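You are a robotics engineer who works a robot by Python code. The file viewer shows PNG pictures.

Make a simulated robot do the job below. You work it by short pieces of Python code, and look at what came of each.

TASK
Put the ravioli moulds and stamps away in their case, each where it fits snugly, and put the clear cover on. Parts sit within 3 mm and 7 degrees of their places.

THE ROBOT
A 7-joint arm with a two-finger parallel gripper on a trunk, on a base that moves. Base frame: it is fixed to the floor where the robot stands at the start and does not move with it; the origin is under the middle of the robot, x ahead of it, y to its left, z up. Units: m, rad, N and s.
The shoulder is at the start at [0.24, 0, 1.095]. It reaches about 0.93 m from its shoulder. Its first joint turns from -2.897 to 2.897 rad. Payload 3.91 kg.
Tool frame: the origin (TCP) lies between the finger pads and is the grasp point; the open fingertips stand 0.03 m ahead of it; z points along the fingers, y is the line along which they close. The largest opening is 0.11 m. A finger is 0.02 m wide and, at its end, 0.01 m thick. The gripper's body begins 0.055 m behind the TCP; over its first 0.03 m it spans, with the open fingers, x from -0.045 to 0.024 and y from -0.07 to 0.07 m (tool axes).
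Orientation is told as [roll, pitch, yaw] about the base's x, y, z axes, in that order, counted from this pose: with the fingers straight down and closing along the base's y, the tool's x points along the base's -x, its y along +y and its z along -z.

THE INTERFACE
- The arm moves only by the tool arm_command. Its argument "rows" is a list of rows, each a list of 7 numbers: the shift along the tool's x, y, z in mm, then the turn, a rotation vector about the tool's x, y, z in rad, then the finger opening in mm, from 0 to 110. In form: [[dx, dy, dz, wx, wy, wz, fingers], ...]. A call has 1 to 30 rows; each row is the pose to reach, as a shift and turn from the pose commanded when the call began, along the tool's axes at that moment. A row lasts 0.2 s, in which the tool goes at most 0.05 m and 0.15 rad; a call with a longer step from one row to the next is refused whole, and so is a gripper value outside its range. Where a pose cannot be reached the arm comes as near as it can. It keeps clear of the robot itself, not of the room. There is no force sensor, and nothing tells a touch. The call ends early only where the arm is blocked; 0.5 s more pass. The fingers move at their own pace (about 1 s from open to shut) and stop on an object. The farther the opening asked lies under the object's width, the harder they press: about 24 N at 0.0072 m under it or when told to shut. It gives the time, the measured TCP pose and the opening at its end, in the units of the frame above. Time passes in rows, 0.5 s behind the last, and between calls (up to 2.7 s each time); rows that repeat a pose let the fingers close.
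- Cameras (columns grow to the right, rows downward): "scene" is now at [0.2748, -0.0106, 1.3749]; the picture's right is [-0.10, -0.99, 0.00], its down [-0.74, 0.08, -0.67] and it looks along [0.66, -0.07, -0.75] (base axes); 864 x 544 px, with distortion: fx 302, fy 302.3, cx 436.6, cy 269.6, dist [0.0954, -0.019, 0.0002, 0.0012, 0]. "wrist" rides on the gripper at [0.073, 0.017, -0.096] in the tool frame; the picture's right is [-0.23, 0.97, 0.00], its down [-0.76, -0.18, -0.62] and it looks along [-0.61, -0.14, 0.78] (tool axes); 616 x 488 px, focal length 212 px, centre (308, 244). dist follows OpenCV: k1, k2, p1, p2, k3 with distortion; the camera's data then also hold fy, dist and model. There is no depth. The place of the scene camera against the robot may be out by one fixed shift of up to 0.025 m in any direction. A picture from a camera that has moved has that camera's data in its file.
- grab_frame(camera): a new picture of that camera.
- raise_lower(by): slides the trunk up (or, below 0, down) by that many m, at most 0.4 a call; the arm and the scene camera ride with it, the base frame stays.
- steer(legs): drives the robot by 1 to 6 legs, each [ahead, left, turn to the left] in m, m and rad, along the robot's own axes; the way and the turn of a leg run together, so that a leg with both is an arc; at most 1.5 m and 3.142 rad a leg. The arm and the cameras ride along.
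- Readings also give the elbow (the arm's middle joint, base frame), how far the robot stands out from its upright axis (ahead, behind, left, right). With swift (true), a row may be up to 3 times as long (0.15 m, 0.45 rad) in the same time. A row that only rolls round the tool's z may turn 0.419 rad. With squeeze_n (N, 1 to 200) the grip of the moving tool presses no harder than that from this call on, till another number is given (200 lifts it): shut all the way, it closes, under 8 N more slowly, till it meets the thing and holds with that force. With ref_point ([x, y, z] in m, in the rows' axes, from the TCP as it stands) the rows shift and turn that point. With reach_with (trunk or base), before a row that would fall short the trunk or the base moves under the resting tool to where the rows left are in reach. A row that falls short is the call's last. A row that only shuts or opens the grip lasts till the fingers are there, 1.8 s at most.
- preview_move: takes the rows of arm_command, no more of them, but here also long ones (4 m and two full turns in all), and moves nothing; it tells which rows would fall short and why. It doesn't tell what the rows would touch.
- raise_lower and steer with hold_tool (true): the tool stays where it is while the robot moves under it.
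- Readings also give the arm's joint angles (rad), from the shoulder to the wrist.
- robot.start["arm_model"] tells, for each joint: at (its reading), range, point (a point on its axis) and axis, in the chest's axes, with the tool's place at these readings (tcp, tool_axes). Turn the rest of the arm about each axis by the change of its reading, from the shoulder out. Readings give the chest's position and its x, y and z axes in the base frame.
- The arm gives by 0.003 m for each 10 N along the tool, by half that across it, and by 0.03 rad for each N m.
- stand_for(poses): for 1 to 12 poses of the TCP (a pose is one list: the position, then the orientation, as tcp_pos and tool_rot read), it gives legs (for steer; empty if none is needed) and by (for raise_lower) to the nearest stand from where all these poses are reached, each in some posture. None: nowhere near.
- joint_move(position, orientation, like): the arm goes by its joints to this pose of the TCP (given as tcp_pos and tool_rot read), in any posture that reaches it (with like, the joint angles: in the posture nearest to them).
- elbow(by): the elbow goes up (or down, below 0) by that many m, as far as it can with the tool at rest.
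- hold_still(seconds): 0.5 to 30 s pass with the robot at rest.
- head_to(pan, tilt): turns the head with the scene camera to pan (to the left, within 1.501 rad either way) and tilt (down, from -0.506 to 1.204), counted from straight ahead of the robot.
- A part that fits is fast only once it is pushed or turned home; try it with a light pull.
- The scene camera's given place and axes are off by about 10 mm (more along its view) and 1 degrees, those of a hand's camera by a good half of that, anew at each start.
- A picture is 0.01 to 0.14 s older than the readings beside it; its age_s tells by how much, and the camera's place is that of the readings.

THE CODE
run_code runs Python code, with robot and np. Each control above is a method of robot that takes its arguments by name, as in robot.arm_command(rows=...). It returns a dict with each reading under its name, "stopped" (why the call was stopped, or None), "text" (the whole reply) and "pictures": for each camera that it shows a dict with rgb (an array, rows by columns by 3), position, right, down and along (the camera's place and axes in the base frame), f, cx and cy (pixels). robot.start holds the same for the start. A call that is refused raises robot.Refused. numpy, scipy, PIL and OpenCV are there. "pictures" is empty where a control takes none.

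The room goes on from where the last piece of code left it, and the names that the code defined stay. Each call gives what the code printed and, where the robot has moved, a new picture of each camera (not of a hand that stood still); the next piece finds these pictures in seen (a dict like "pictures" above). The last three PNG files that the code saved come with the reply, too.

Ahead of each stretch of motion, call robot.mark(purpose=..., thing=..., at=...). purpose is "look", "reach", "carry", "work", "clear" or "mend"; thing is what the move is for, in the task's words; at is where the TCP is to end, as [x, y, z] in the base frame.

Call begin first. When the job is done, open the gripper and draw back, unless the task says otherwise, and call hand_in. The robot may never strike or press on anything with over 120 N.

Request:
begin()

```text
The code runs in /workdir/runs/start0.
time: 0.0
tcp_pos: [0.3136, -0.5323, 1.08]
tool_rot: [-0.002, 0.0, 0.0]
gripper_width: 0.11
joint angles: [0.628, 1.874, 1.391, 1.525, 1.271, 1.756, 0.934]
elbow: [0.4928, -0.2263, 1.2084]
trunk travel left (down, up): [-0.61, 0.072]
robot x, y, heading: [-0.0018, 0.0032, -0.002]
stands out: [0.567, 0.34, 0.34, 0.602]
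chest position: [0.1402, 0.0004, 1.0946]
chest axes: [[1.0, 0.0, 0.0], [0.0, 1.0, 0.0], [0.0, 0.0, 1.0]]
head pan, tilt: [-0.101, 0.841]
at 0 s; pictures: scene, wrist
```

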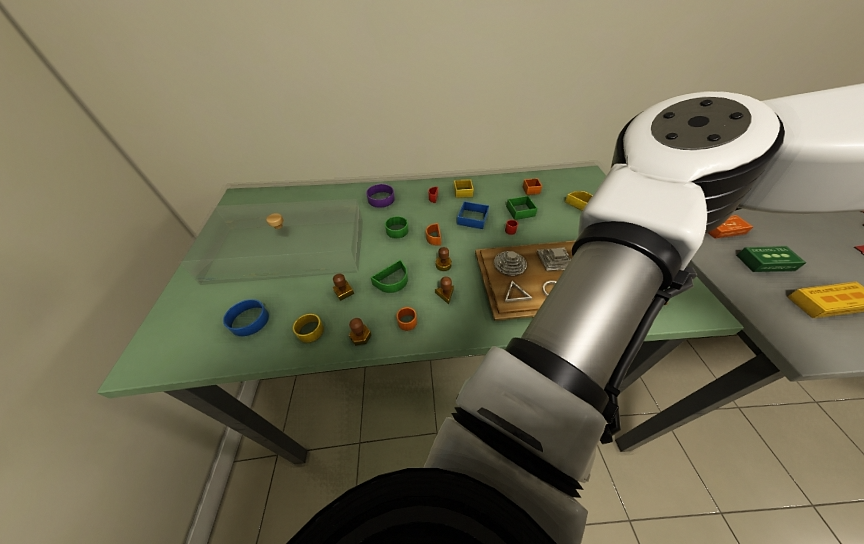

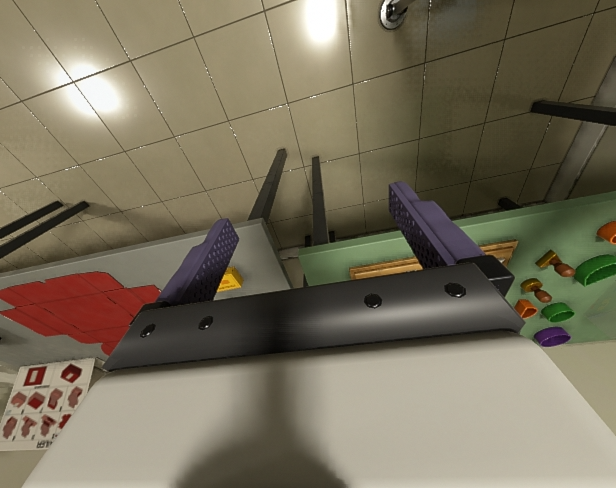

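```python
from PIL import Image
import cv2, json
print(robot.start.keys())
print(robot.start['text'])
print(robot.start['arm_model'])
p=robot.start['pictures']['scene']
print({k:v for k,v in p.items() if k!='rgb'})
print({k:v for k,v in robot.start['pictures']['wrist'].items() if k!='rgb'})
def crop(im,box,s,name):
    a=Image.fromarray(im).crop(box); a=a.resize((int(a.width*s),int(a.height*s)),Image.LANCZOS); a.save(name)
crop(p['rgb'],(160,150,660,380),3.5,'a.png')
```

```text
dict_keys(['stopped', 'text', 'time', 'tcp_pos', 'tool_rot', 'gripper_width', 'joint angles', 'elbow', 'trunk travel left (down, up)', 'robot x, y, heading', 'stands out', 'chest position', 'chest axes', 'head pan, tilt', 'pictures', 'arm_model'])
time: 0.0
tcp_pos: [0.3136, -0.5323, 1.08]
tool_rot: [-0.002, 0.0, 0.0]
gripper_width: 0.11
joint angles: [0.628, 1.874, 1.391, 1.525, 1.271, 1.756, 0.934]
elbow: [0.4928, -0.2263, 1.2084]
trunk travel left (down, up): [-0.61, 0.072]
robot x, y, heading: [-0.0018, 0.0032, -0.002]
stands out: [0.567, 0.34, 0.34, 0.602]
chest position: [0.1402, 0.0004, 1.0946]
chest axes: [[1.0, 0.0, 0.0], [0.0, 1.0, 0.0], [0.0, 0.0, 1.0]]
head pan, tilt: [-0.101, 0.841]
{'at': [0.62849, 1.87466, 1.39085, 1.52455, 1.26973, 1.75563, 0.93323], 'range': [[-2.86234, 2.86234], [-1.15192, 2.16421], [-2.56563, 2.56563], [0.03491, 2.56563], [-2.86234, 2.86234], [-2.00713, 2.00713], [-3.00197, 3.00197]], 'point': [[0.1, 0.0, 0.1], [0.1, 0.0, 0.0], [0.1834, -0.0606, 0.0323], [0.3559, -0.2289, 0.1138], [0.3167, -0.3384, 0.1453], [0.1734, -0.5317, 0.1904], [0.1734, -0.5317, 0.1204]], 'axis': [[0.0, 0.0, -1.0], [-0.5879, -0.8089, 0.0], [0.7719, -0.561, 0.2993], [0.133, -0.3178, -0.9388], [-0.5854, -0.7895, 0.1844], [0.8032, -0.5957, -0.0004], [-0.0006, -0.0002, -1.0]], 'slides': [False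, False, False, False, False, False, False], 'tcp': [0.1733, -0.5317, -0.0146], 'tool_axes': [[-1.0, 0.0006, 0.0006], [0.0006, 1.0, -0.0002], [-0.0006, -0.0002, -1.0]]}
{'position': array([ 0.2748, -0.0106,  1.3749]), 'right': array([-0.1012, -0.9949,  0.    ]), 'down': array([-0.7417,  0.0754, -0.6665]), 'along': array([ 0.6631, -0.0674, -0.7455]), 'f': 302.0, 'cx': 436.6, 'cy': 269.6, 'fy': 302.3, 'dist': array([ 0.0954, -0.019 ,  0.0002,  0.0012,  0.    ]), 'model': 'radial', 'age_s': 0.093}
{'position': array([ 0.2406, -0.5128,  1.176 ]), 'right': array([ 2.272e-01,  9.738e-01, -1.000e-04]), 'down': array([ 0.7614, -0.1776,  0.6235]), 'along': array([ 0.6071, -0.1418, -0.7818]), 'f': 211.5, 'cx': 308.0, 'cy': 244.0, 'age_s': 0.083}
at 0 s; pictures: a.png
```

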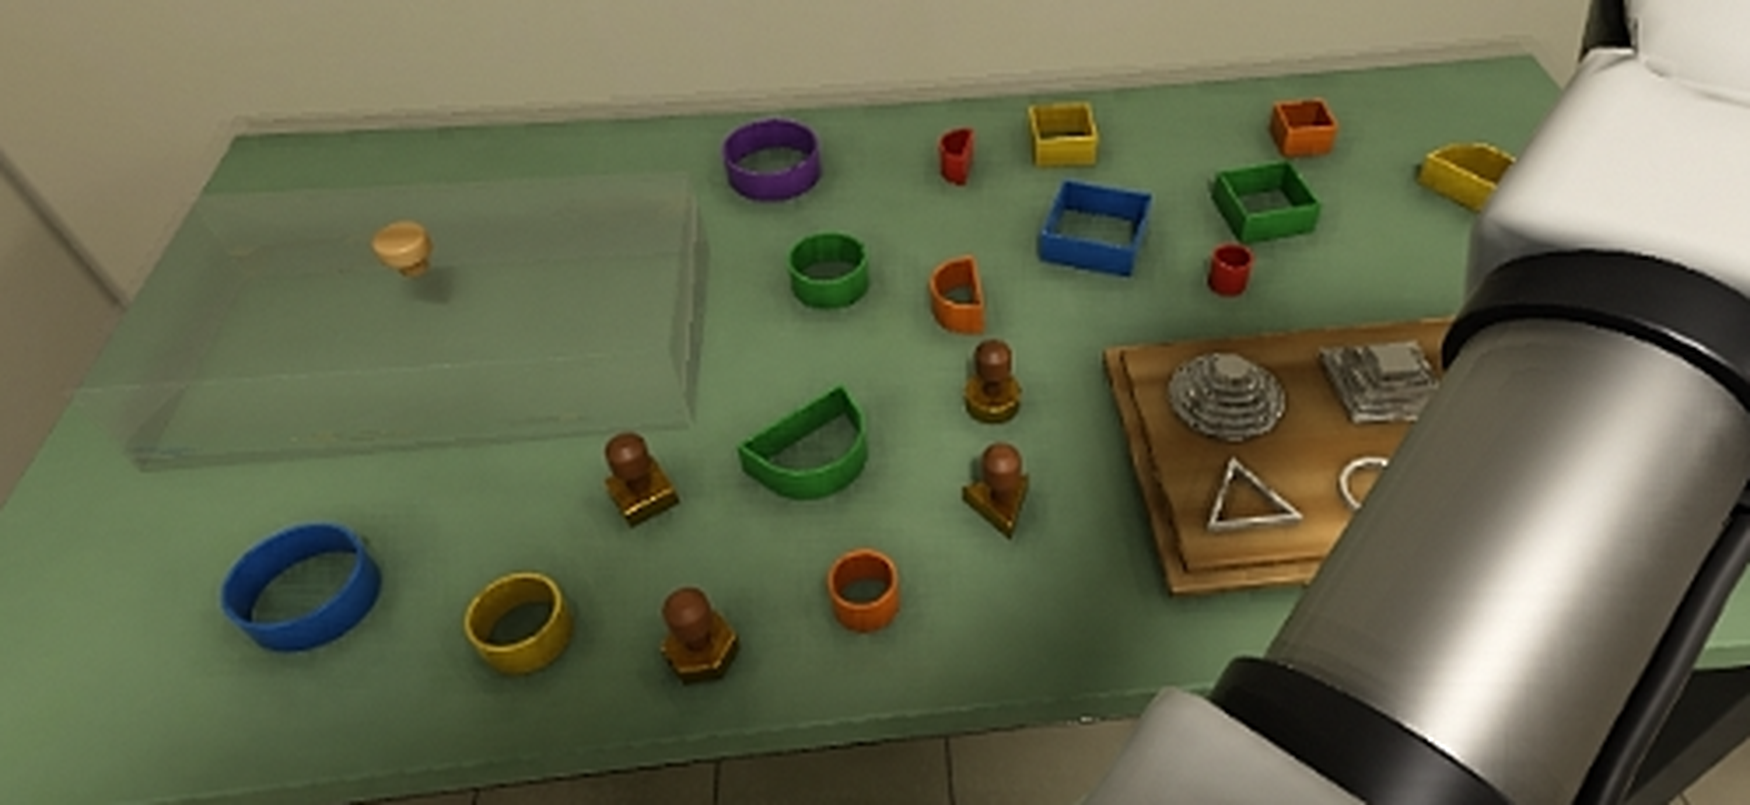

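```python
from scipy.spatial.transform import Rotation as Rot
S0=robot.start['pictures']['scene']; W0=robot.start['pictures']['wrist']
def Kof(c): return np.array([[c['f'],0,c['cx']],[0,c.get('fy',c['f']),c['cy']],[0,0,1.]])
def Rof(c):
    R=np.array([c['right'],c['down'],c['along']]).T
    u,s,v=np.linalg.svd(R); return u@v
def ray(c,uv):
    uv=np.array(uv,float).reshape(-1,1,2)
    n=cv2.undistortPoints(uv,Kof(c),np.array(c.get('dist',np.zeros(5)),float)).reshape(-1,2)
    d=np.c_[n,np.ones(len(n))]@Rof(c).T
    return d/np.linalg.norm(d,axis=1,keepdims=True)
def onz(c,uv,z):
    d=ray(c,uv); o=np.array(c['position']); return o+d*((z-o[2])/d[:,2:3])
def proj(c,P):
    P=np.array(P,float).reshape(-1,3); q=(P-np.array(c['position']))@Rof(c)
    return cv2.projectPoints(q,np.zeros(3),np.zeros(3),Kof(c),np.array(c.get('dist',np.zeros(5)),float))[0].reshape(-1,2)
def tri(obs):
    A=np.zeros((3,3));b=np.zeros(3)
    for c,uv in obs:
        d=ray(c,uv)[0];M=np.eye(3)-np.outer(d,d);A+=M;b+=M@np.array(c['position'])
    X=np.linalg.solve(A,b); return X,[np.round(proj(c,X)[0]-uv,1) for c,uv in obs]
for a,b in [((380.5,195),(552,337)),((396.5,227),(557,312)),((433.5,234),(525,309)),((406.5,318),(609,233)),((445.8,282.5),(566,270)),((443.5,252.5),(544,296))]:
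    print(tri([(S0,a),(W0,b)]))
crop(W0['rgb'],(280,180,616,360),5,'a.png')
```

```text
(array([1.03843321, 0.07913502, 0.84897947]), [array([-0.7,  3.2]), array([0.3, 3.2])])
(array([0.89661782, 0.03518284, 0.84457196]), [array([-0.7,  3.3]), array([0.1, 3.3])])
(array([ 0.85616186, -0.05957926,  0.8472923 ]), [array([-0.8,  3.4]), array([0. , 3.4])])
(array([0.62254923, 0.01808772, 0.83271087]), [array([-0.4,  2.2]), array([-0.5,  2.3])])
(array([ 0.67189151, -0.06909602,  0.87392119]), [array([-0.7,  3.6]), array([-0.3,  3.8])])
(array([ 0.75969899, -0.07399536,  0.87432257]), [array([-0.8,  3.8]), array([-0.1,  3.9])])
at 0 s; pictures: a.png
```

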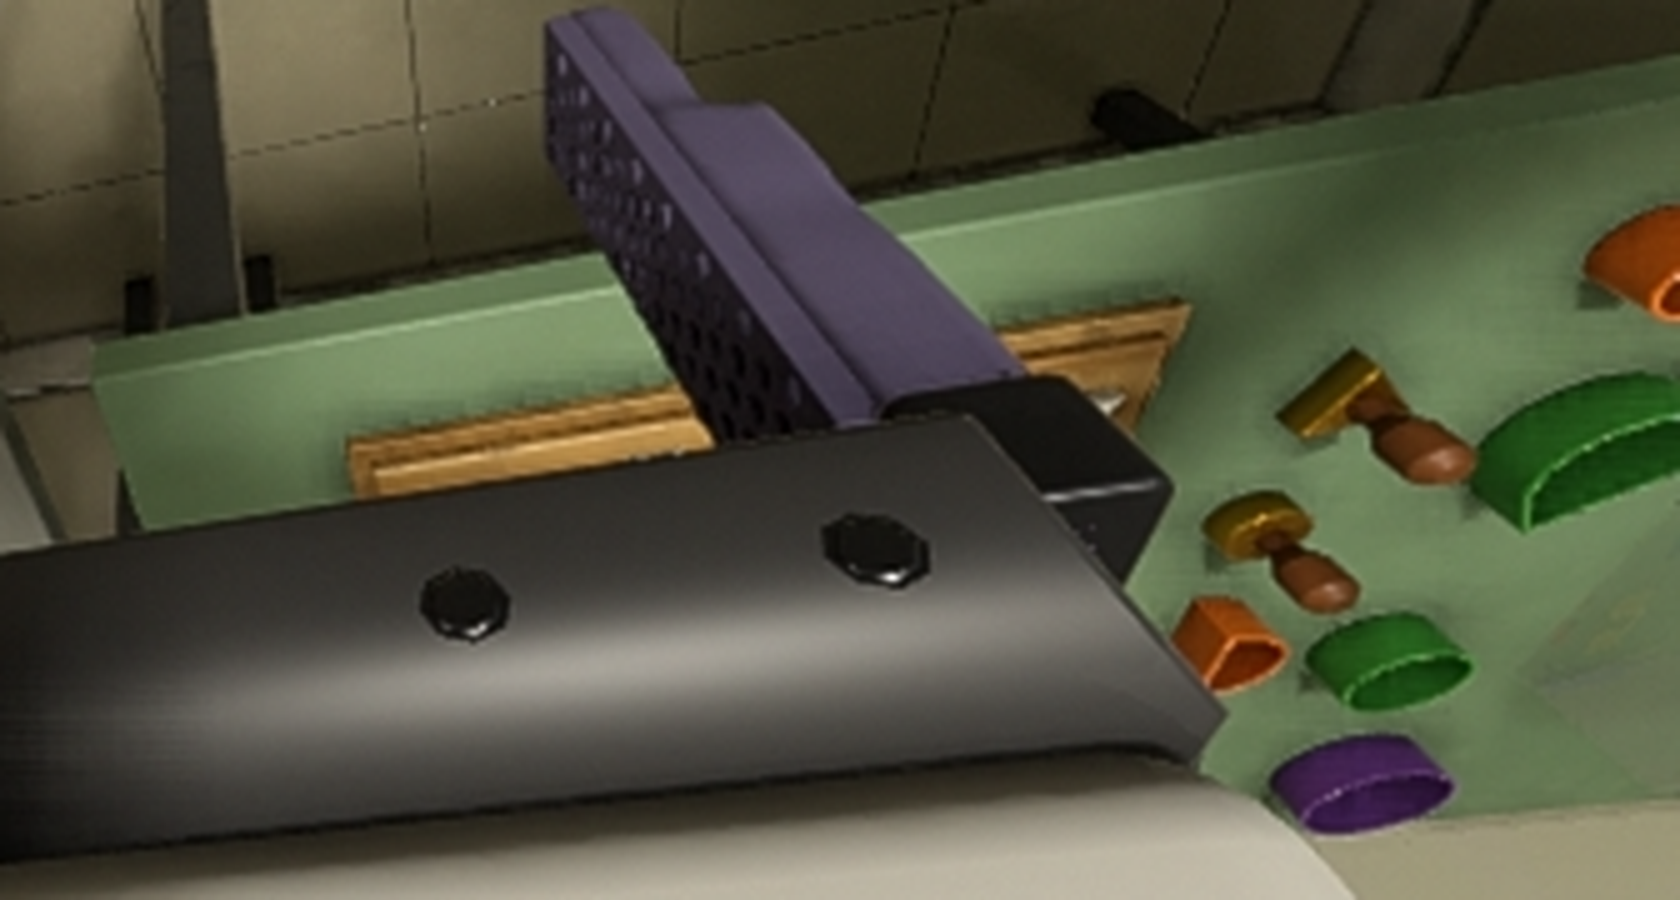

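```python
zt=0.825
for n,uv in dict(tabFL=(98,392),tabBL=(227,188),tabBR=(598,166),tabFR=(745,328),caseBL=(476,250),caseFL=(495,319),covFL=(200,283),covFR=(358,272),covBR=(361,217),blueR=(247,322),yelR=(309,332),orR=(407,322),hex=(360,337),sq=(343,292),tri=(445,295),rd=(444,265),grH=(391,280),orH=(434,238),grR=(397,231),puR=(381,199),redH=(433,197),yeS=(464,192),blS=(473,219),grS=(522,212),orS=(532,190),redR=(511,230),yeH=(579,204),cone=(510,265),pyr=(555,261)).items():
    print(n,np.round(onz(S0,uv,zt)[0],3))
for uv in [(349,268),(518,241),(299,255)]: print(onz(W0,uv,zt))
```

```text
tabFL [0.547 0.537 0.825]
tabBL [1.161 0.543 0.825]
tabBR [ 1.173 -0.646  0.825]
tabFR [ 0.551 -0.645  0.825]
caseBL [ 0.821 -0.169  0.825]
caseFL [ 0.612 -0.169  0.825]
covFL [0.778 0.474 0.825]
covFR [0.775 0.129 0.825]
covBR [0.987 0.135 0.825]
blueR [0.66  0.342 0.825]
yelR [0.621 0.215 0.825]
orR [0.623 0.017 0.825]
hex [0.598 0.112 0.825]
sq [0.718 0.158 0.825]
tri [ 0.685 -0.071  0.825]
rd [ 0.777 -0.08   0.825]
grH [0.742 0.05  0.825]
orH [ 0.878 -0.065  0.825]
grR [0.916 0.034 0.825]
puR [1.069 0.08  0.825]
redH [ 1.064 -0.08   0.825]
yeS [ 1.08  -0.179  0.825]
blS [ 0.946 -0.183  0.825]
grS [ 0.962 -0.33   0.825]
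orS [ 1.066 -0.391  0.825]
redR [ 0.888 -0.278  0.825]
yeH [ 0.979 -0.503  0.825]
cone [ 0.761 -0.242  0.825]
pyr [ 0.763 -0.354  0.825]
[[ 0.60467619 -0.49954412  0.825     ]]
[[ 0.60543816 -0.14543293  0.825     ]]
[[ 0.53899095 -0.6029384   0.825     ]]
at 0 s; pictures: none, as the robot has not moved
```

```python
import pickle
R0=np.diag([-1.,1,-1])
def Rtool(rpy): return Rot.from_euler('xyz',rpy).as_matrix()@R0
state={'r':robot.start}
LOG=[]
def log(r,tag=''):
    state['r']=r if 'tcp_pos' in r else state['r']
    s=state['r']
    for k,c in r.get('pictures',{}).items():
        c=dict(c); c['cam']=k; c['tcp']=np.array(s['tcp_pos']); c['rpy']=np.array(s['tool_rot']); c['w']=s['gripper_width']; c['tag']=tag; c['id']=len(LOG)
        LOG.append(c)
log(robot.start,'start')
def cur():
    s=state['r']; return np.array(s['tcp_pos'],float),Rtool(s['tool_rot'])
def mkrows(poses):
    p0,Rc=cur(); rows=[]
    for p,R,w in poses:
        rows.append([*(Rc.T@(p-p0)*1000),*Rot.from_matrix(Rc.T@R).as_rotvec(),float(np.clip(w,0,110))])
    return [[round(float(x),4) for x in r] for r in rows]
def path(wps,rpy,w0,w1=None,blend=0.04,vmax=0.045,wmax=0.13,rot_span=(0,1),w_span=(0,1),vend=0.012,vstart=0.018):
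    # rounded polyline from the present pose, with eased speed; turn and opening change on the way
    p0,Rc=cur(); P=[p0]+[np.array(w,float) for w in wps]
    pts=[P[0]]
    for i in range(1,len(P)-1):
        a,b,c=P[i-1],P[i],P[i+1]
        la,lc=np.linalg.norm(b-a),np.linalg.norm(c-b)
        bl=blend[i-1] if np.ndim(blend) else blend
        ra=min(bl,la*(0.5 if i>1 else 0.9)); rc=min(bl,lc*(0.5 if i<len(P)-2 else 0.9))
        A=b+(a-b)/la*ra; C=b+(c-b)/lc*rc
        for t in np.linspace(0,1,15): pts.append((1-t)**2*A+2*t*(1-t)*b+t*t*C)
    pts.append(P[-1]); pts=np.array(pts)
    s=np.r_[0,np.cumsum(np.linalg.norm(np.diff(pts,axis=0),axis=1))]; L=max(s[-1],1e-6)
    R1=Rtool(rpy); rv=Rot.from_matrix(R1@Rc.T).as_rotvec(); ang=np.linalg.norm(rv)
    if w1 is None: w1=w0
    u=np.linspace(0,1,600); d=u*L
    def sm(u,sp): return np.clip((u-sp[0])/(sp[1]-sp[0]),0,1)
    v=np.minimum(vmax,np.minimum(np.sqrt(vstart**2+2*0.015*d),np.sqrt(vend**2+2*0.012*(L-d))))
    dt=np.maximum(np.diff(d)/v[1:],np.diff(sm(u,rot_span))*ang/wmax)
    T=np.r_[0,np.cumsum(dt)]; n=max(1,int(np.ceil(T[-1])))
    uu=np.interp(np.arange(1,n+1)/n*T[-1],T,u)
    out=[]
    for x in uu:
        p=np.array([np.interp(x*L,s,pts[:,k]) for k in range(3)])
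        out.append((p,Rot.from_rotvec(rv*sm(x,rot_span)).as_matrix()@Rc,w0+(w1-w0)*sm(x,w_span)))
    return out
def run(poses,tag='',**kw):
    assert len(poses)<=30,len(poses)
    r=robot.arm_command(rows=mkrows(poses),**kw); log(r,tag)
    print(tag,'n',len(poses),'stopped',r['stopped'],'tcp',r['tcp_pos'],'err',np.round((np.array(r['tcp_pos'])-poses[-1][0])*1000,1),'rot',r['tool_rot'],'w',r['gripper_width'],'q',r['joint angles'],'pics',list(r['pictures']))
    return r
def prev(poses):
    r=robot.preview_move(rows=mkrows(poses)); print(r['text']); return r
ps=path([(0.66,-0.385,1.01)],[0,0,0],110)
prev(ps)
robot.mark(purpose='reach',thing='small red round mould',at=[0.66,-0.385,1.01])
r=run(ps,'in1')
print(r['text'])
```

```text
every row is in reach
in1 n 11 stopped None tcp [0.6594, -0.3872, 1.0097] err [-0.6 -2.2 -0.3] rot [-0.002, 0.002, -0.002] w 0.11 q [0.002, 1.721, 1.428, 1.461, 1.435, 1.726, 1.658] pics []
time: 2.7
tcp_pos: [0.6594, -0.3872, 1.0097]
tool_rot: [-0.002, 0.002, -0.002]
gripper_width: 0.11
joint angles: [0.002, 1.721, 1.428, 1.461, 1.435, 1.726, 1.658]
elbow: [0.5941, -0.0393, 1.1564]
joints allow a turn about the tool's z of: [1.222, -4.712]
trunk travel left (down, up): [-0.61, 0.072]
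robot x, y, heading: [-0.0018, 0.0032, -0.002]
stands out: [0.706, 0.34, 0.34, 0.456]
chest position: [0.1402, 0.0004, 1.0946]
chest axes: [[1.0, 0.0, 0.0], [0.0, 1.0, 0.0], [0.0, 0.0, 1.0]]
head pan, tilt: [-0.101, 0.841]
at 3 s; pictures: scene, wrist
```

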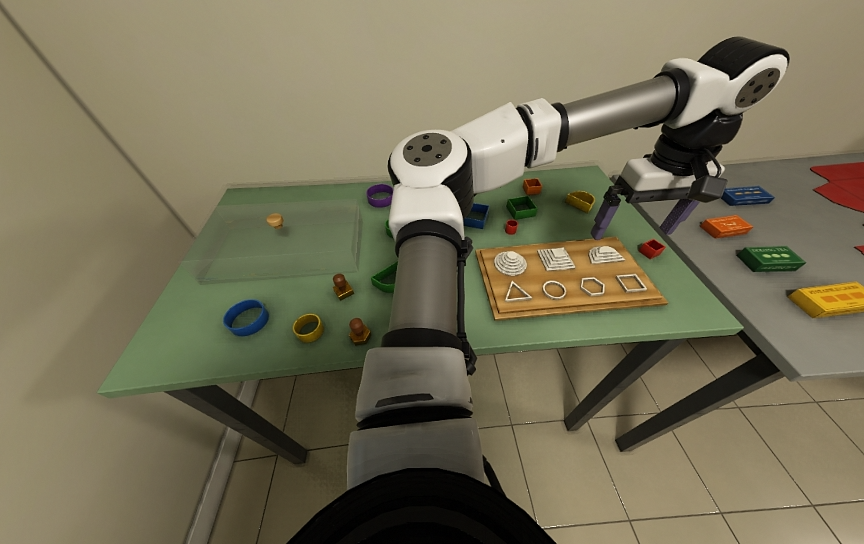

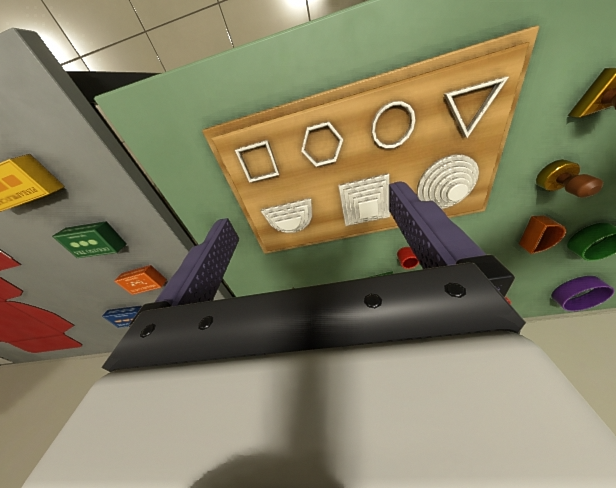

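```python
def snap(tag='',cams=('scene','wrist')):
    ids=[]
    for k in cams:
        g=robot.grab_frame(camera=k); log(g,tag); ids.append(len(LOG)-1)
    return ids
def logseen(tag=''):
    log({'pictures':seen},tag); return [(c['id'],c['cam']) for c in LOG[-len(seen):]]
print(logseen('in1'))
g=robot.grab_frame(camera='wrist'); print(g.keys(), g['text'])
print({k:v for k,v in g['pictures']['wrist'].items() if k!='rgb'})
print({k:v for k,v in seen['wrist'].items() if k!='rgb'})
crop(seen['scene']['rgb'],(460,170,690,330),7,'a.png')
crop(seen['wrist']['rgb'],(190,15,550,275),4.5,'b.png')
```

```text
[(2, 'scene'), (3, 'wrist')]
dict_keys(['stopped', 'text', 'taken', 'pictures']) taken
{'position': array([ 0.5877, -0.3685,  1.1051]), 'right': array([ 0.2281,  0.9736, -0.0016]), 'down': array([ 0.7623, -0.1776,  0.6223]), 'along': array([ 0.6056, -0.1432, -0.7828]), 'f': 211.5, 'cx': 308.0, 'cy': 244.0, 'age_s': 0.104}
{'position': array([ 0.5877, -0.3685,  1.1051]), 'right': array([ 0.2281,  0.9736, -0.0016]), 'down': array([ 0.7623, -0.1776,  0.6223]), 'along': array([ 0.6056, -0.1432, -0.7828]), 'f': 211.5, 'cx': 308.0, 'cy': 244.0, 'age_s': 0.104}
at 3 s; pictures: a.png, b.png
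```

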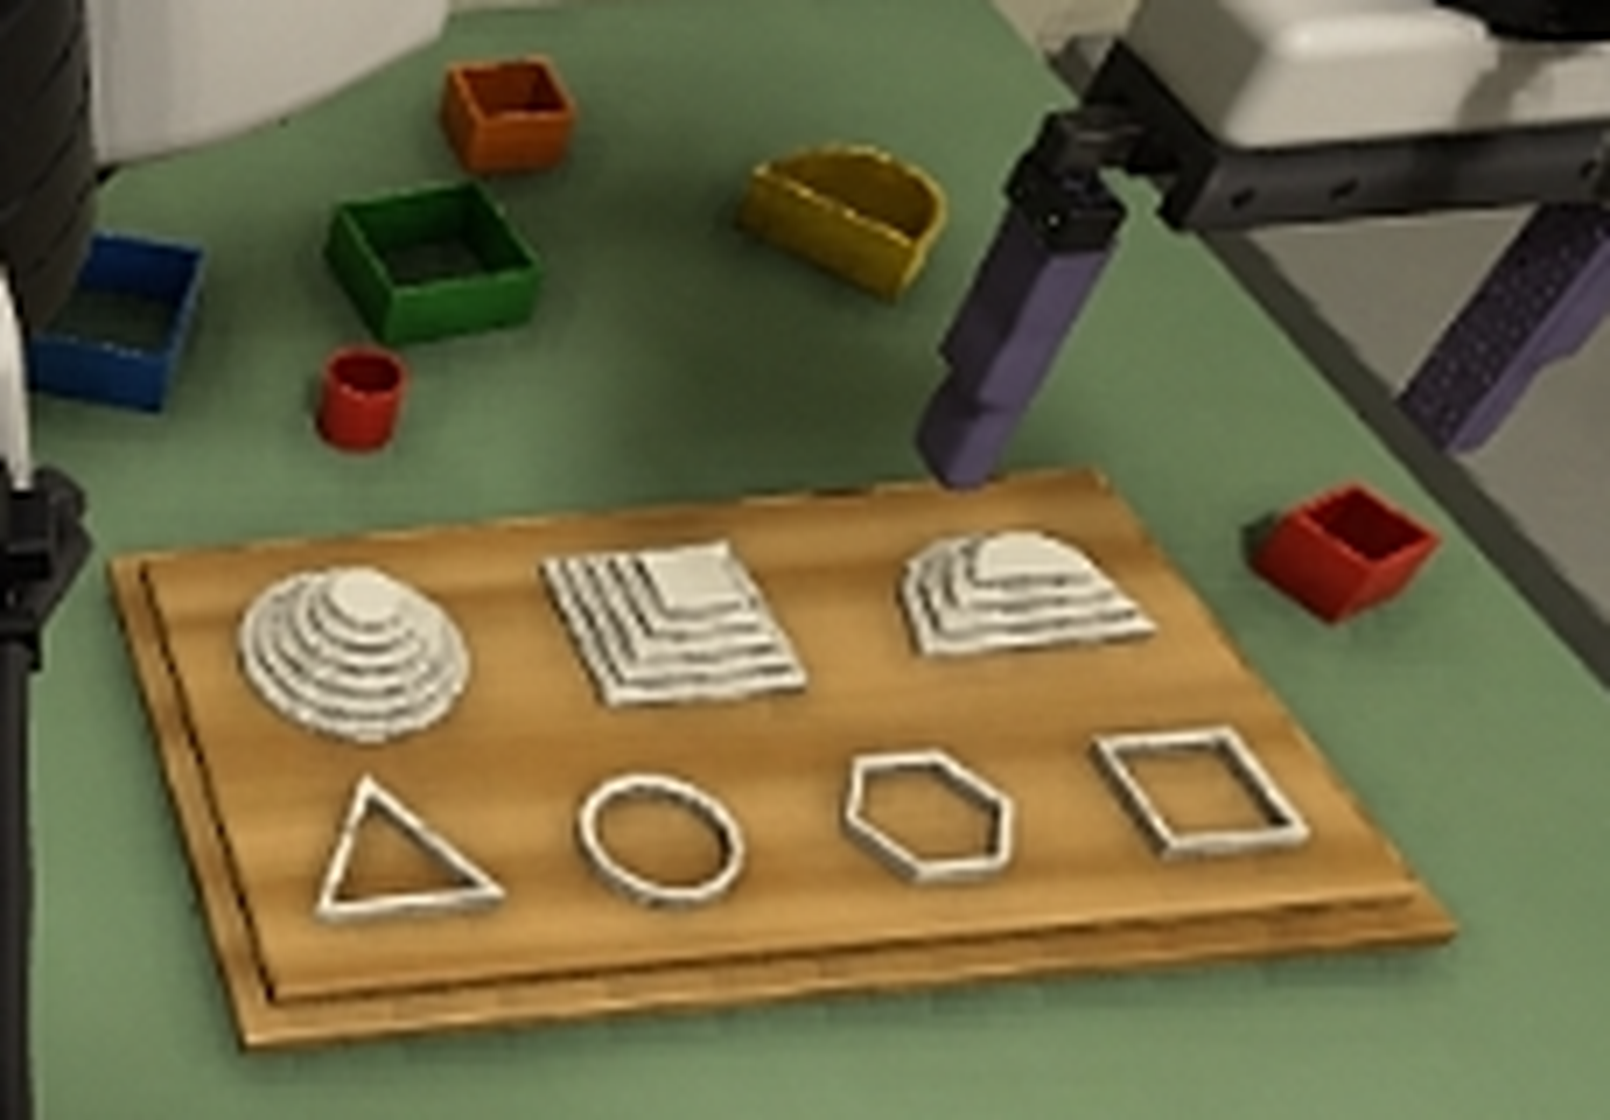

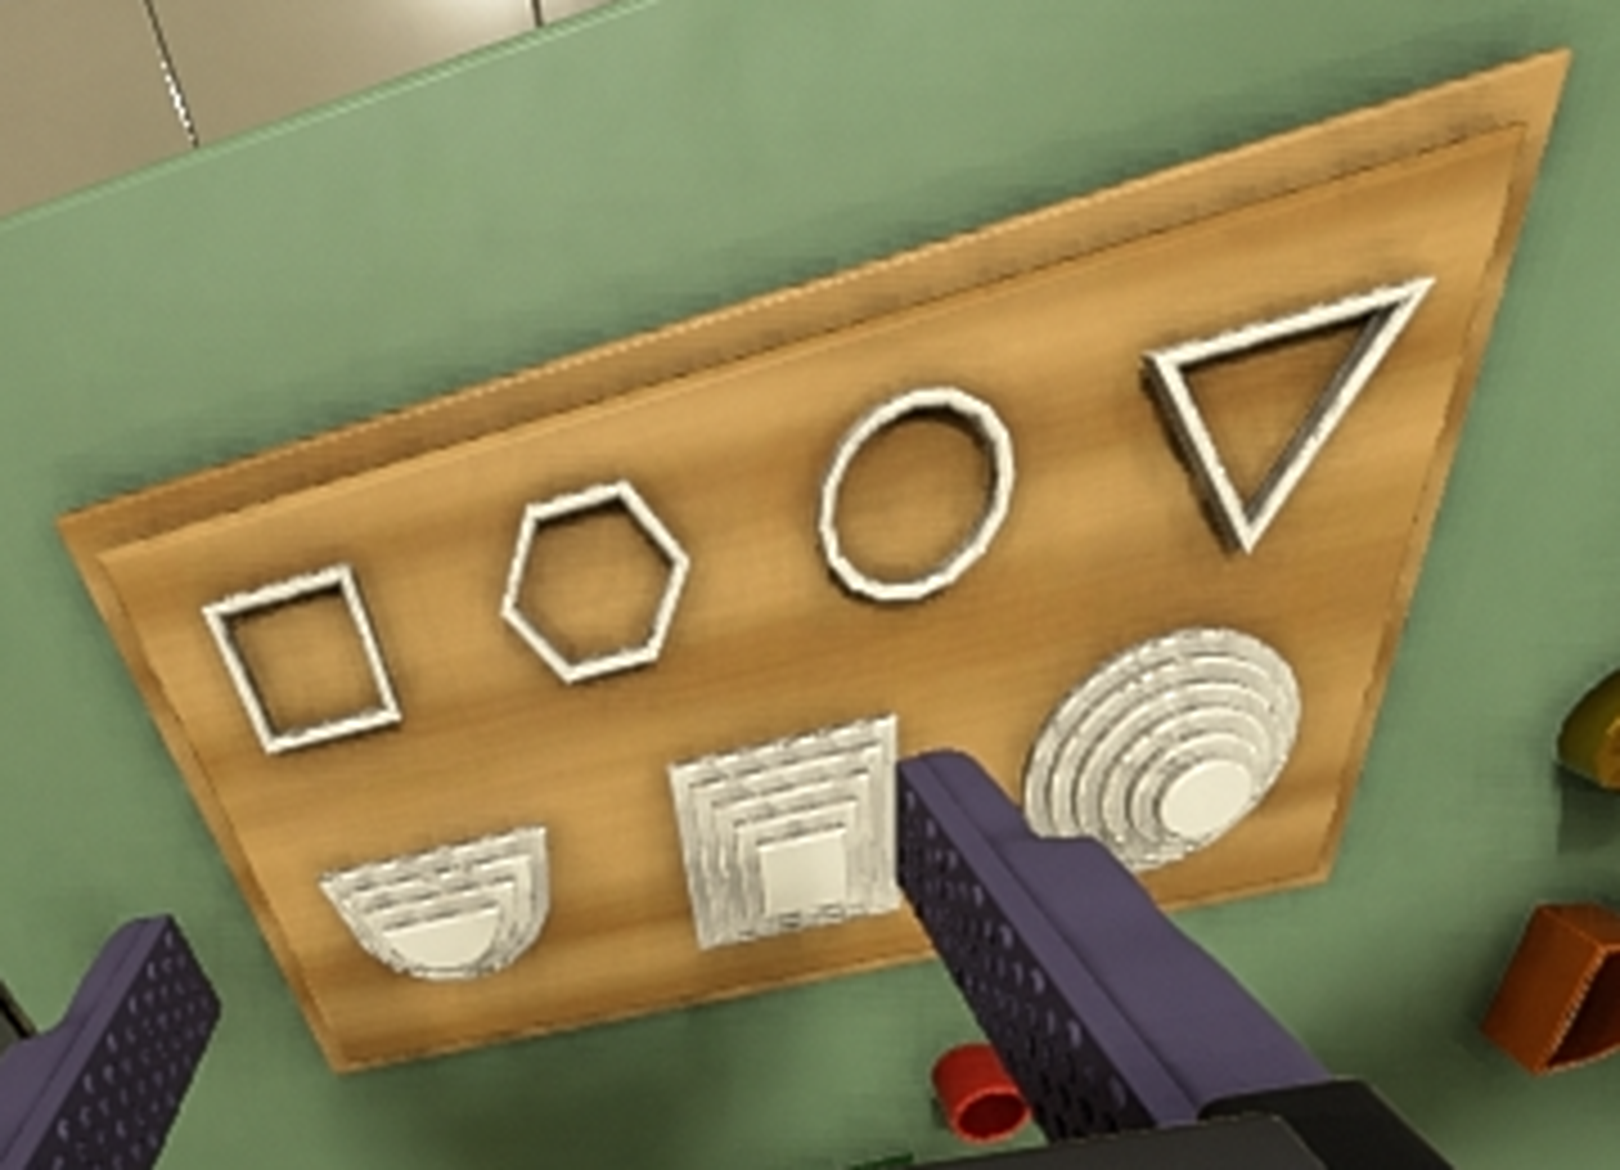

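```python
ps=path([(0.775,-0.33,0.955)],[0,0,0],110,70)
robot.mark(purpose='reach',thing='small red round mould',at=[0.775,-0.33,0.955])
r=run(ps,'in2')
print(snap('in2'))
crop(LOG[-1]['rgb'],(60,0,616,300),3,'b.png')
```

```text
in2 n 5 stopped None tcp [0.7758, -0.3287, 0.9553] err [0.8 1.3 0.3] rot [-0.002, 0.002, -0.002] w 0.0702 q [-0.056, 1.649, 1.504, 1.21, 1.52, 1.662, 1.986] pics []
[4, 5]
at 5 s; pictures: scene, wrist, b.png
```

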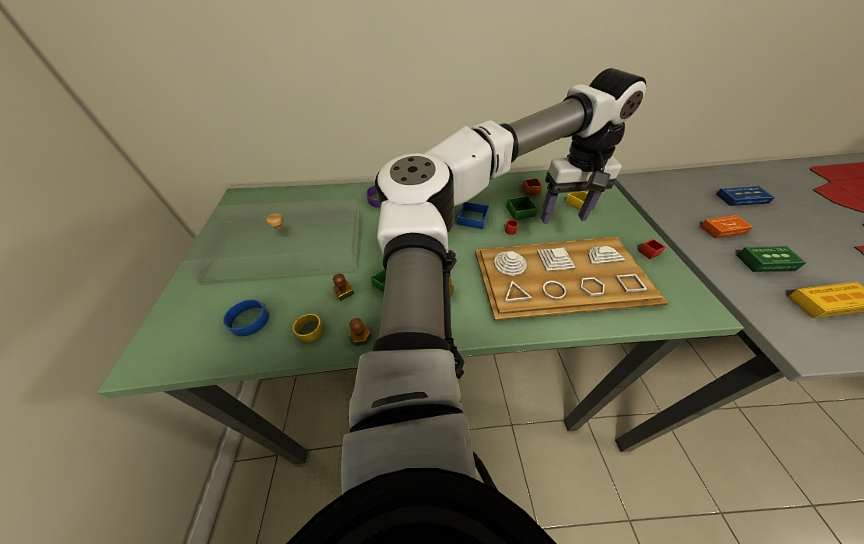

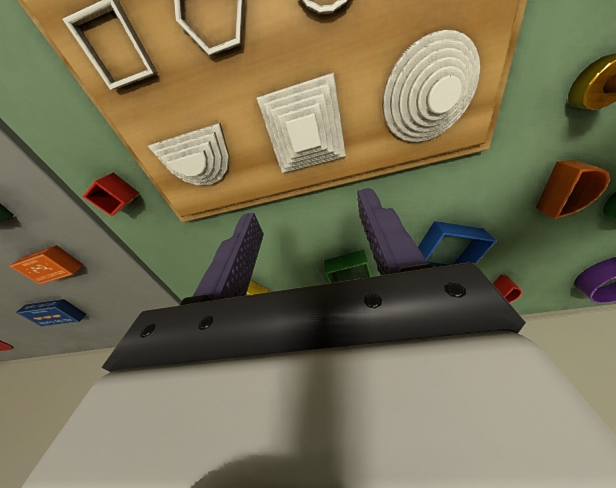

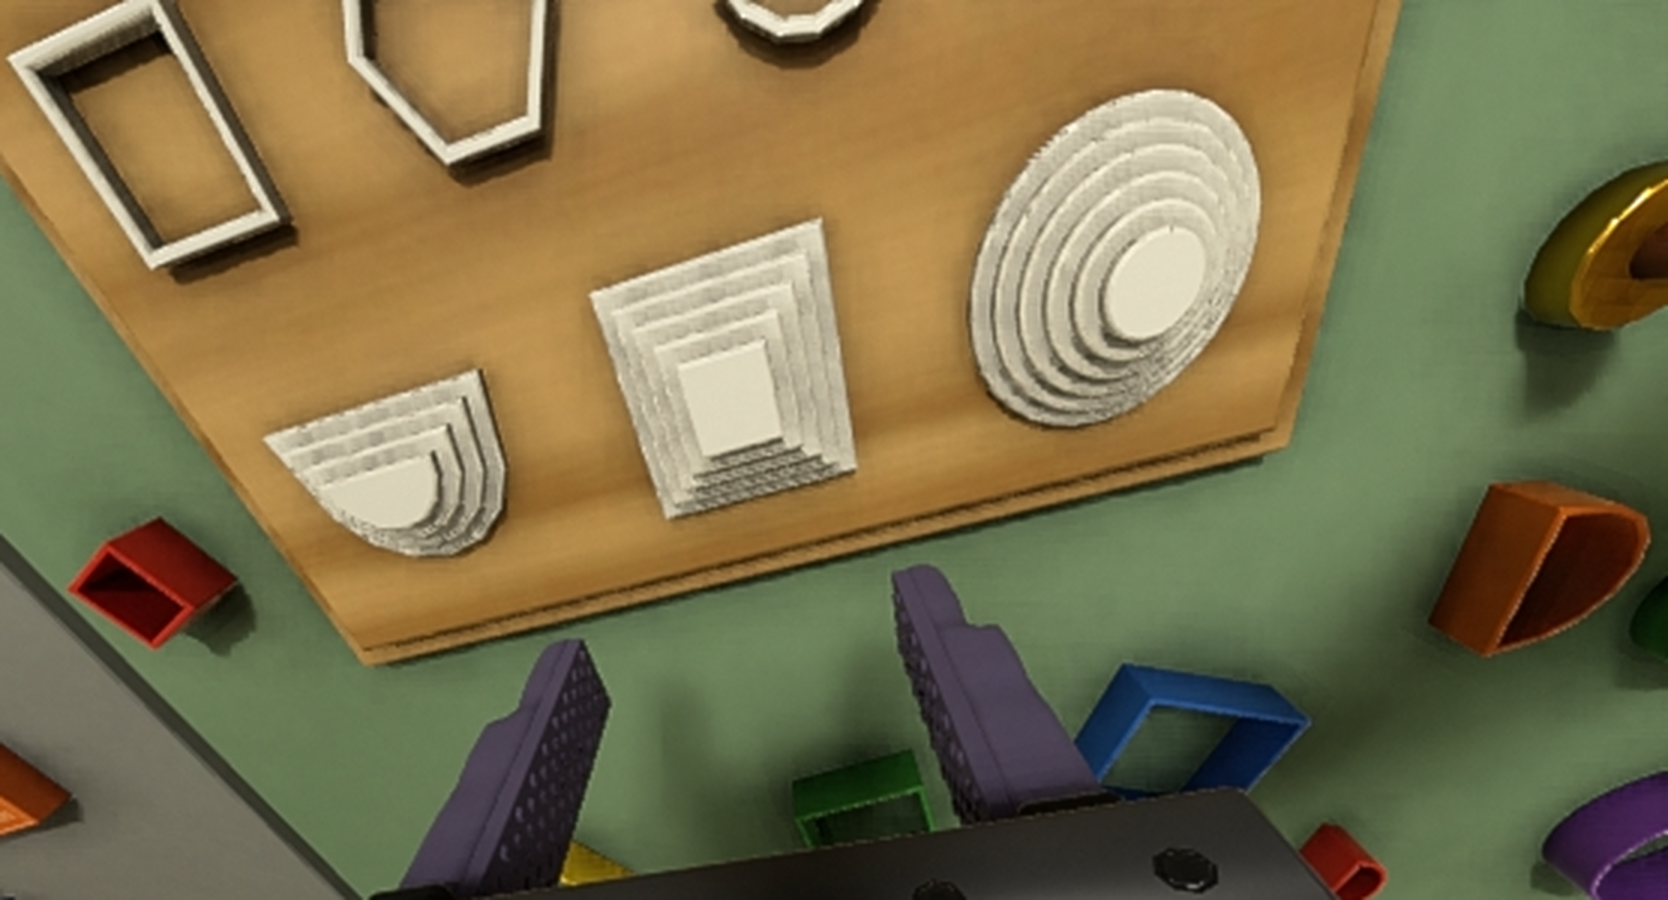

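```python
def cp(x0,y0,s): return lambda X,Y:(x0+X/s,y0+Y/s)
a=cp(190,15,4.5); b=cp(60,0,3); s_=cp(460,170,7)
PT={}
def add(i,f,d):
    for k,v in d.items(): PT.setdefault(k,{})[i]=f(*v)
add(3,a,dict(cFR=(56,520),cFL=(1571,47),cBL=(1327,880),cBR=(338,1072),uFR=(97,553),uFL=(1522,122),sFR=(203,610),sFL=(348,564),sBL=(403,717),sBR=(270,755),
 hFR=(527,508),hFL=(626,480),hL=(690,563),hBL=(657,660),hBR=(567,683),hR=(501,607),tR=(1144,357),tL=(1435,278),tB=(1248,554),
 pFR=(757,847),pFL=(843,828),pBL=(846,897),pBR=(765,915),qFR=(668,767),qFL=(895,713),qBR=(699,950),mR=(319,878),mL=(546,826),cone=(1205,800)))
add(5,b,dict(sFR=(8,60),sBR=(152,268),sBL=(282,222),hR=(347,65),hBR=(449,167),hBL=(543,130),pFR=(678,364),pFL=(765,340),pBL=(781,436),pBR=(703,459),qFR=(590,294),qFL=(821,218),qBL=(857,469),qBR=(668,519),mR=(264,438),mL=(480,369),cBR=(366,665),cBL=(1287,447),cone=(1158,283)))
add(2,s_,dict(cFR=(1457,932),cFL=(243,1045),cBL=(107,560),cBR=(1097,468),uFR=(1417,886),uFL=(270,995),sFR=(1308,832),sFL=(1168,848),sBL=(1093,737),sBR=(1229,728),
 hFR=(1009,866),hFL=(917,874),hL=(843,815),hBL=(853,756),hBR=(939,749),hR=(1016,806),tR=(505,892),tL=(317,912),tB=(367,773),pFR=(749,597),pFL=(667,604),pBL=(645,551),pBR=(727,544),cone=(360,594)))
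for k,o in PT.items():
    if 3 in o and 5 in o:
        X,e=tri([(LOG[i],o[i]) for i in (3,5)]); print(k,np.round(X,4),e)
```

```text
cBL [ 0.7976 -0.152   0.8309] [array([-0.6,  0. ]), array([ 0.8, -0.2])]
cBR [ 0.8044 -0.4959  0.829 ] [array([-0.,  0.]), array([ 0., -0.])]
sFR [ 0.6351 -0.4682  0.8424] [array([-0.1,  0.2]), array([ 0.2, -0.4])]
sBL [ 0.6743 -0.4264  0.8423] [array([-0.3,  0.4]), array([ 0.4, -0.7])]
sBR [ 0.6752 -0.4658  0.8439] [array([ 0., -0.]), array([-0. ,  0.1])]
hBL [ 0.6741 -0.3544  0.8436] [array([ 0.1, -0.1]), array([-0.1,  0.1])]
hBR [ 0.6748 -0.3794  0.8433] [array([-0.1,  0.1]), array([ 0.1, -0.2])]
hR [ 0.6529 -0.3931  0.8414] [array([-0.6,  0.8]), array([ 0.8, -1.6])]
pFR [ 0.726  -0.3353  0.8612] [array([ 0.1, -0.1]), array([-0.2,  0.2])]
pFL [ 0.7258 -0.3117  0.8613] [array([-0.1,  0.1]), array([ 0.2, -0.2])]
pBL [ 0.749  -0.3118  0.8611] [array([-0.4,  0.3]), array([ 0.5, -0.5])]
pBR [ 0.7504 -0.335   0.8599] [array([-0.1,  0.1]), array([ 0.2, -0.2])]
qFR [ 0.7067 -0.356   0.8396] [array([-0.2,  0.2]), array([ 0.3, -0.4])]
qFL [ 0.7052 -0.2918  0.8401] [array([-0.4,  0.2]), array([ 0.5, -0.5])]
qBR [ 0.7712 -0.3544  0.8409] [array([ 0.2, -0.2]), array([-0.3,  0.3])]
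mR [ 0.7182 -0.4686  0.8396] [array([-0.1,  0.2]), array([ 0.2, -0.3])]
mL [ 0.7166 -0.3944  0.8399] [array([ 0., -0.]), array([-0.,  0.])]
cone [ 0.7347 -0.22    0.8693] [array([-0.2,  0. ]), array([ 0.3, -0.1])]
at 5 s; pictures: none, as the robot has not moved
```

```python
X,e=tri([(LOG[3],a(990,1112)),(LOG[2],s_(364,372))]);print(X,e)
print(onz(LOG[3],a(990,1112),0.848))
for k in ['cone','pFR','cBR','cBL','sFR']:
    X,e=tri([(LOG[i],PT[k][i]) for i in (3,5)]); print(k,np.round(onz(LOG[2],PT[k][2],X[2])[0]-X,4))
print(onz(LOG[2],s_(364,372),0.848))
```

```text
[ 0.8536254  -0.26416916  0.86775797] [array([1.6, 5.1]), array([0.3, 3.3])]
[[ 0.86263636 -0.25895154  0.848     ]]
cone [ 0.018  -0.0145  0.    ]
pFR [ 0.0195 -0.0297  0.    ]
cBR [ 0.022 -0.04   0.   ]
cBL [ 0.018  -0.0131  0.    ]
sFR [ 0.0122 -0.0354  0.    ]
[[ 0.88938703 -0.27668105  0.848     ]]
at 5 s; pictures: none, as the robot has not moved
```

```python
ps=path([(0.864,-0.259,0.905)],[0,0,0],70,50)
robot.mark(purpose='reach',thing='small red round mould',at=[0.864,-0.259,0.905])
r=run(ps,'aboveRedR')
print(snap('aboveRedR'))
crop(LOG[-1]['rgb'],(60,0,616,300),3,'b.png')
```

```text
aboveRedR n 5 stopped None tcp [0.8645, -0.2583, 0.9083] err [0.5 0.7 3.3] rot [0.003, -0.003, 0.004] w 0.0498 q [-0.068, 1.593, 1.555, 0.923, 1.567, 1.597, 2.281] pics []
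[6, 7]
at 6 s; pictures: scene, wrist, b.png
```

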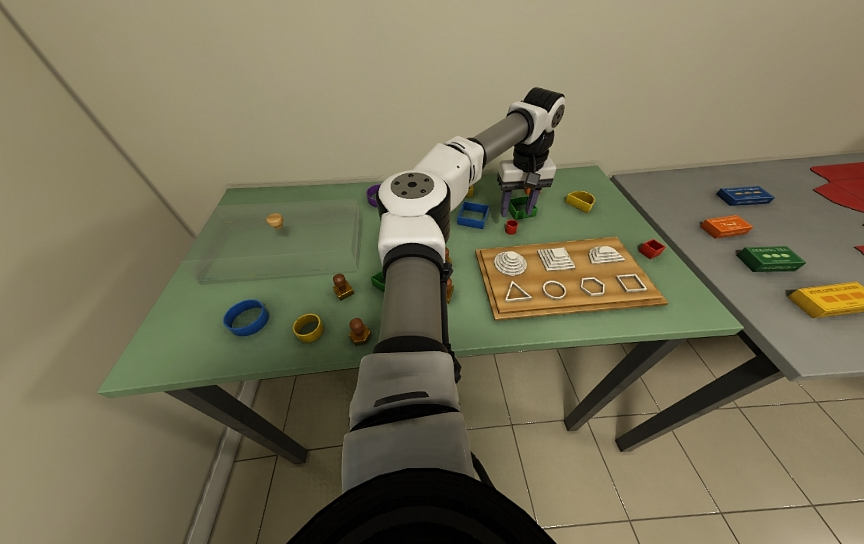

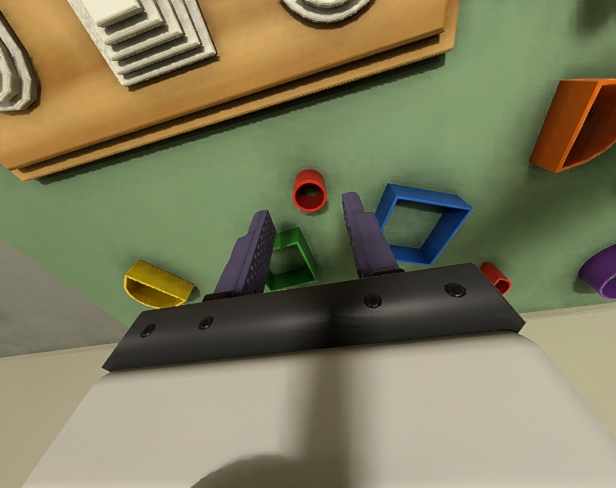

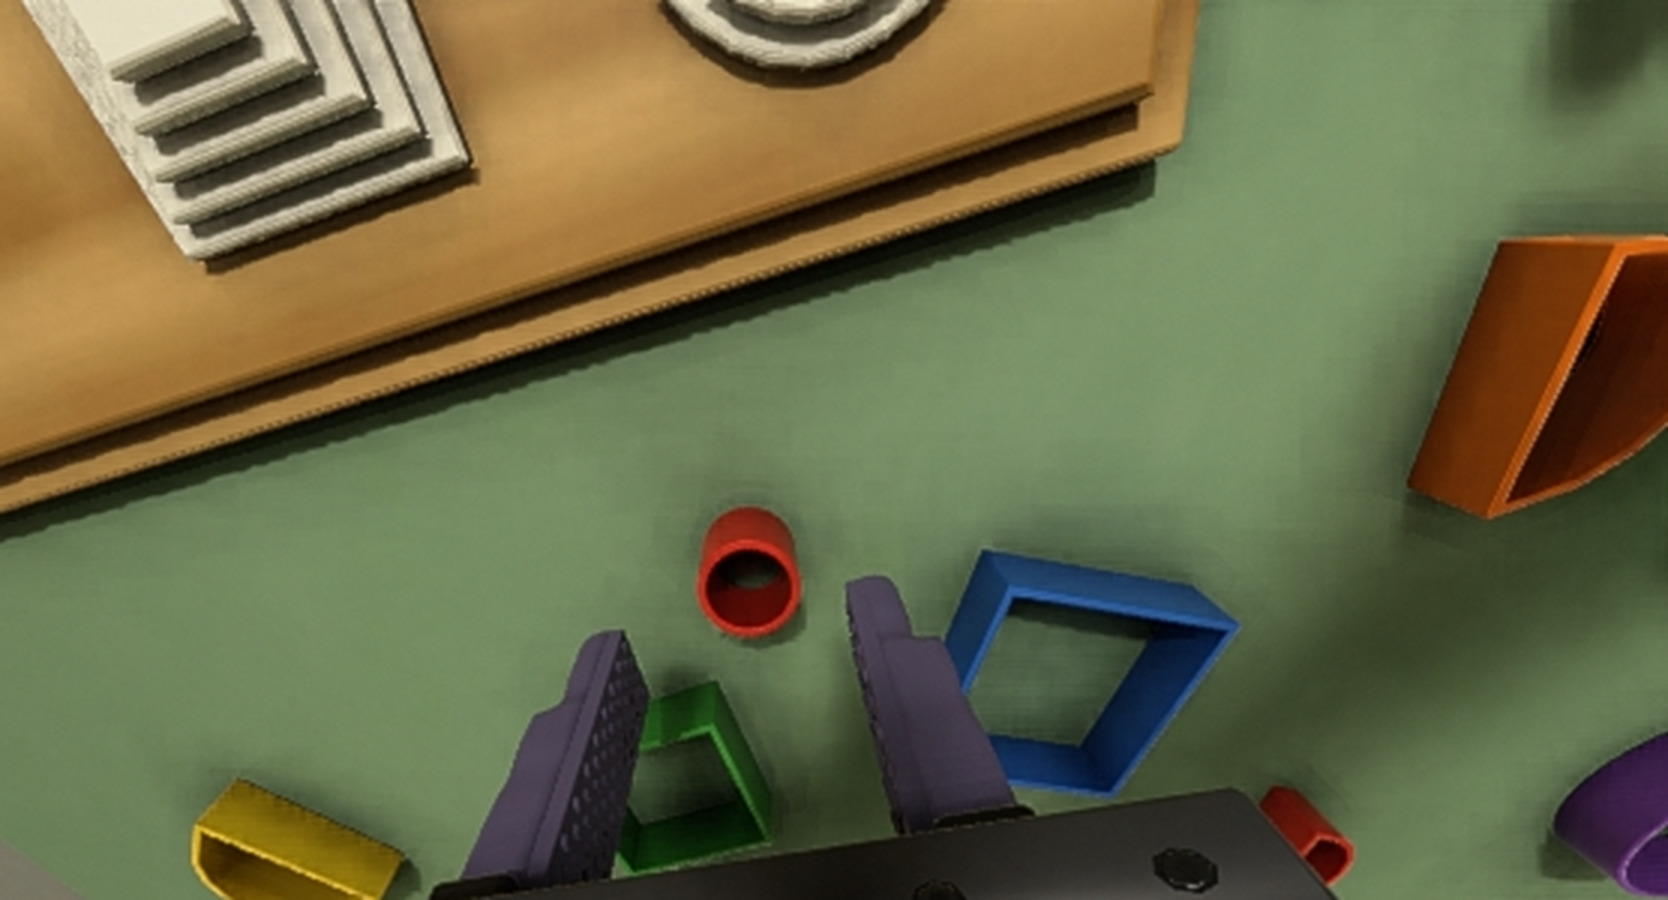

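```python
from PIL import ImageDraw
def zoom(im,c,h=12,s=16,marks=()):
    x0,y0=int(round(c[0]))-h,int(round(c[1]))-h
    a=Image.fromarray(im).crop((x0,y0,x0+2*h,y0+2*h)).resize((2*h*s,2*h*s),Image.BICUBIC); d=ImageDraw.Draw(a)
    for m in marks:
        X,Y=(m[0]-x0)*s,(m[1]-y0)*s; d.line([X-5,Y,X+5,Y],fill=(0,255,255)); d.line([X,Y-5,X,Y+5],fill=(0,255,255))
    d.text((2,2),f'{x0},{y0}',fill=(255,255,255)); return a
def sheet(tiles,nc,name):
    w,h=tiles[0].size; nr=-(-len(tiles)//nc); S=Image.new('RGB',(w*nc,h*nr))
    for i,t in enumerate(tiles): S.paste(t,((i%nc)*w,(i//nc)*h))
    S.save(name)
def wcam_nom():
    c=LOG[3]; Rt=Rtool(c['rpy']); return Rt.T@(c['position']-c['tcp']),Rt.T@Rof(c)
tw0,Rw0=wcam_nom(); print(tw0,Rw0.T)
for i in (1,5,7):
    c=LOG[i]; Rt=Rtool(c['rpy']); print(Rt.T@(c['position']-c['tcp']),np.round(Rt.T@Rof(c)-Rw0,4).max())
T=[]
for sg in (-1,1):
  for i in (3,5,7):
    c=LOG[i]; w=c['w']; P=np.array([[x,sg*w/2,0.03] for x in (0.01,-0.01)])
    uv=proj(c,c['tcp']+P@Rtool(c['rpy']).T); print(i,sg,uv.round(1).tolist())
    T.append(zoom(c['rgb'],uv.mean(0),h=22,s=12,marks=uv))
sheet(T,3,'a.png')
```

```text
[ 0.07192791  0.01836601 -0.09529326] [[-2.26182178e-01  9.74084692e-01 -7.97076131e-04]
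 [-7.61465261e-01 -1.77322192e-01 -6.23480149e-01]
 [-6.07463808e-01 -1.40413153e-01  7.81838774e-01]]
[ 0.073       0.01930796 -0.09603881] 0.0004
[ 0.07312451  0.01676382 -0.09518766] 0.0005
[ 0.07333998  0.01738715 -0.09746874] 0.0004
3 -1 [[224.6, 218.0], [237.0, 240.4]]
5 -1 [[254.6, 213.5], [264.9, 236.6]]
7 -1 [[268.4, 209.3], [277.6, 232.6]]
3 1 [[388.4, 183.3], [388.3, 211.0]]
5 1 [[358.8, 191.5], [361.2, 218.0]]
7 1 [[341.2, 193.9], [344.9, 219.5]]
at 6 s; pictures: a.png
```

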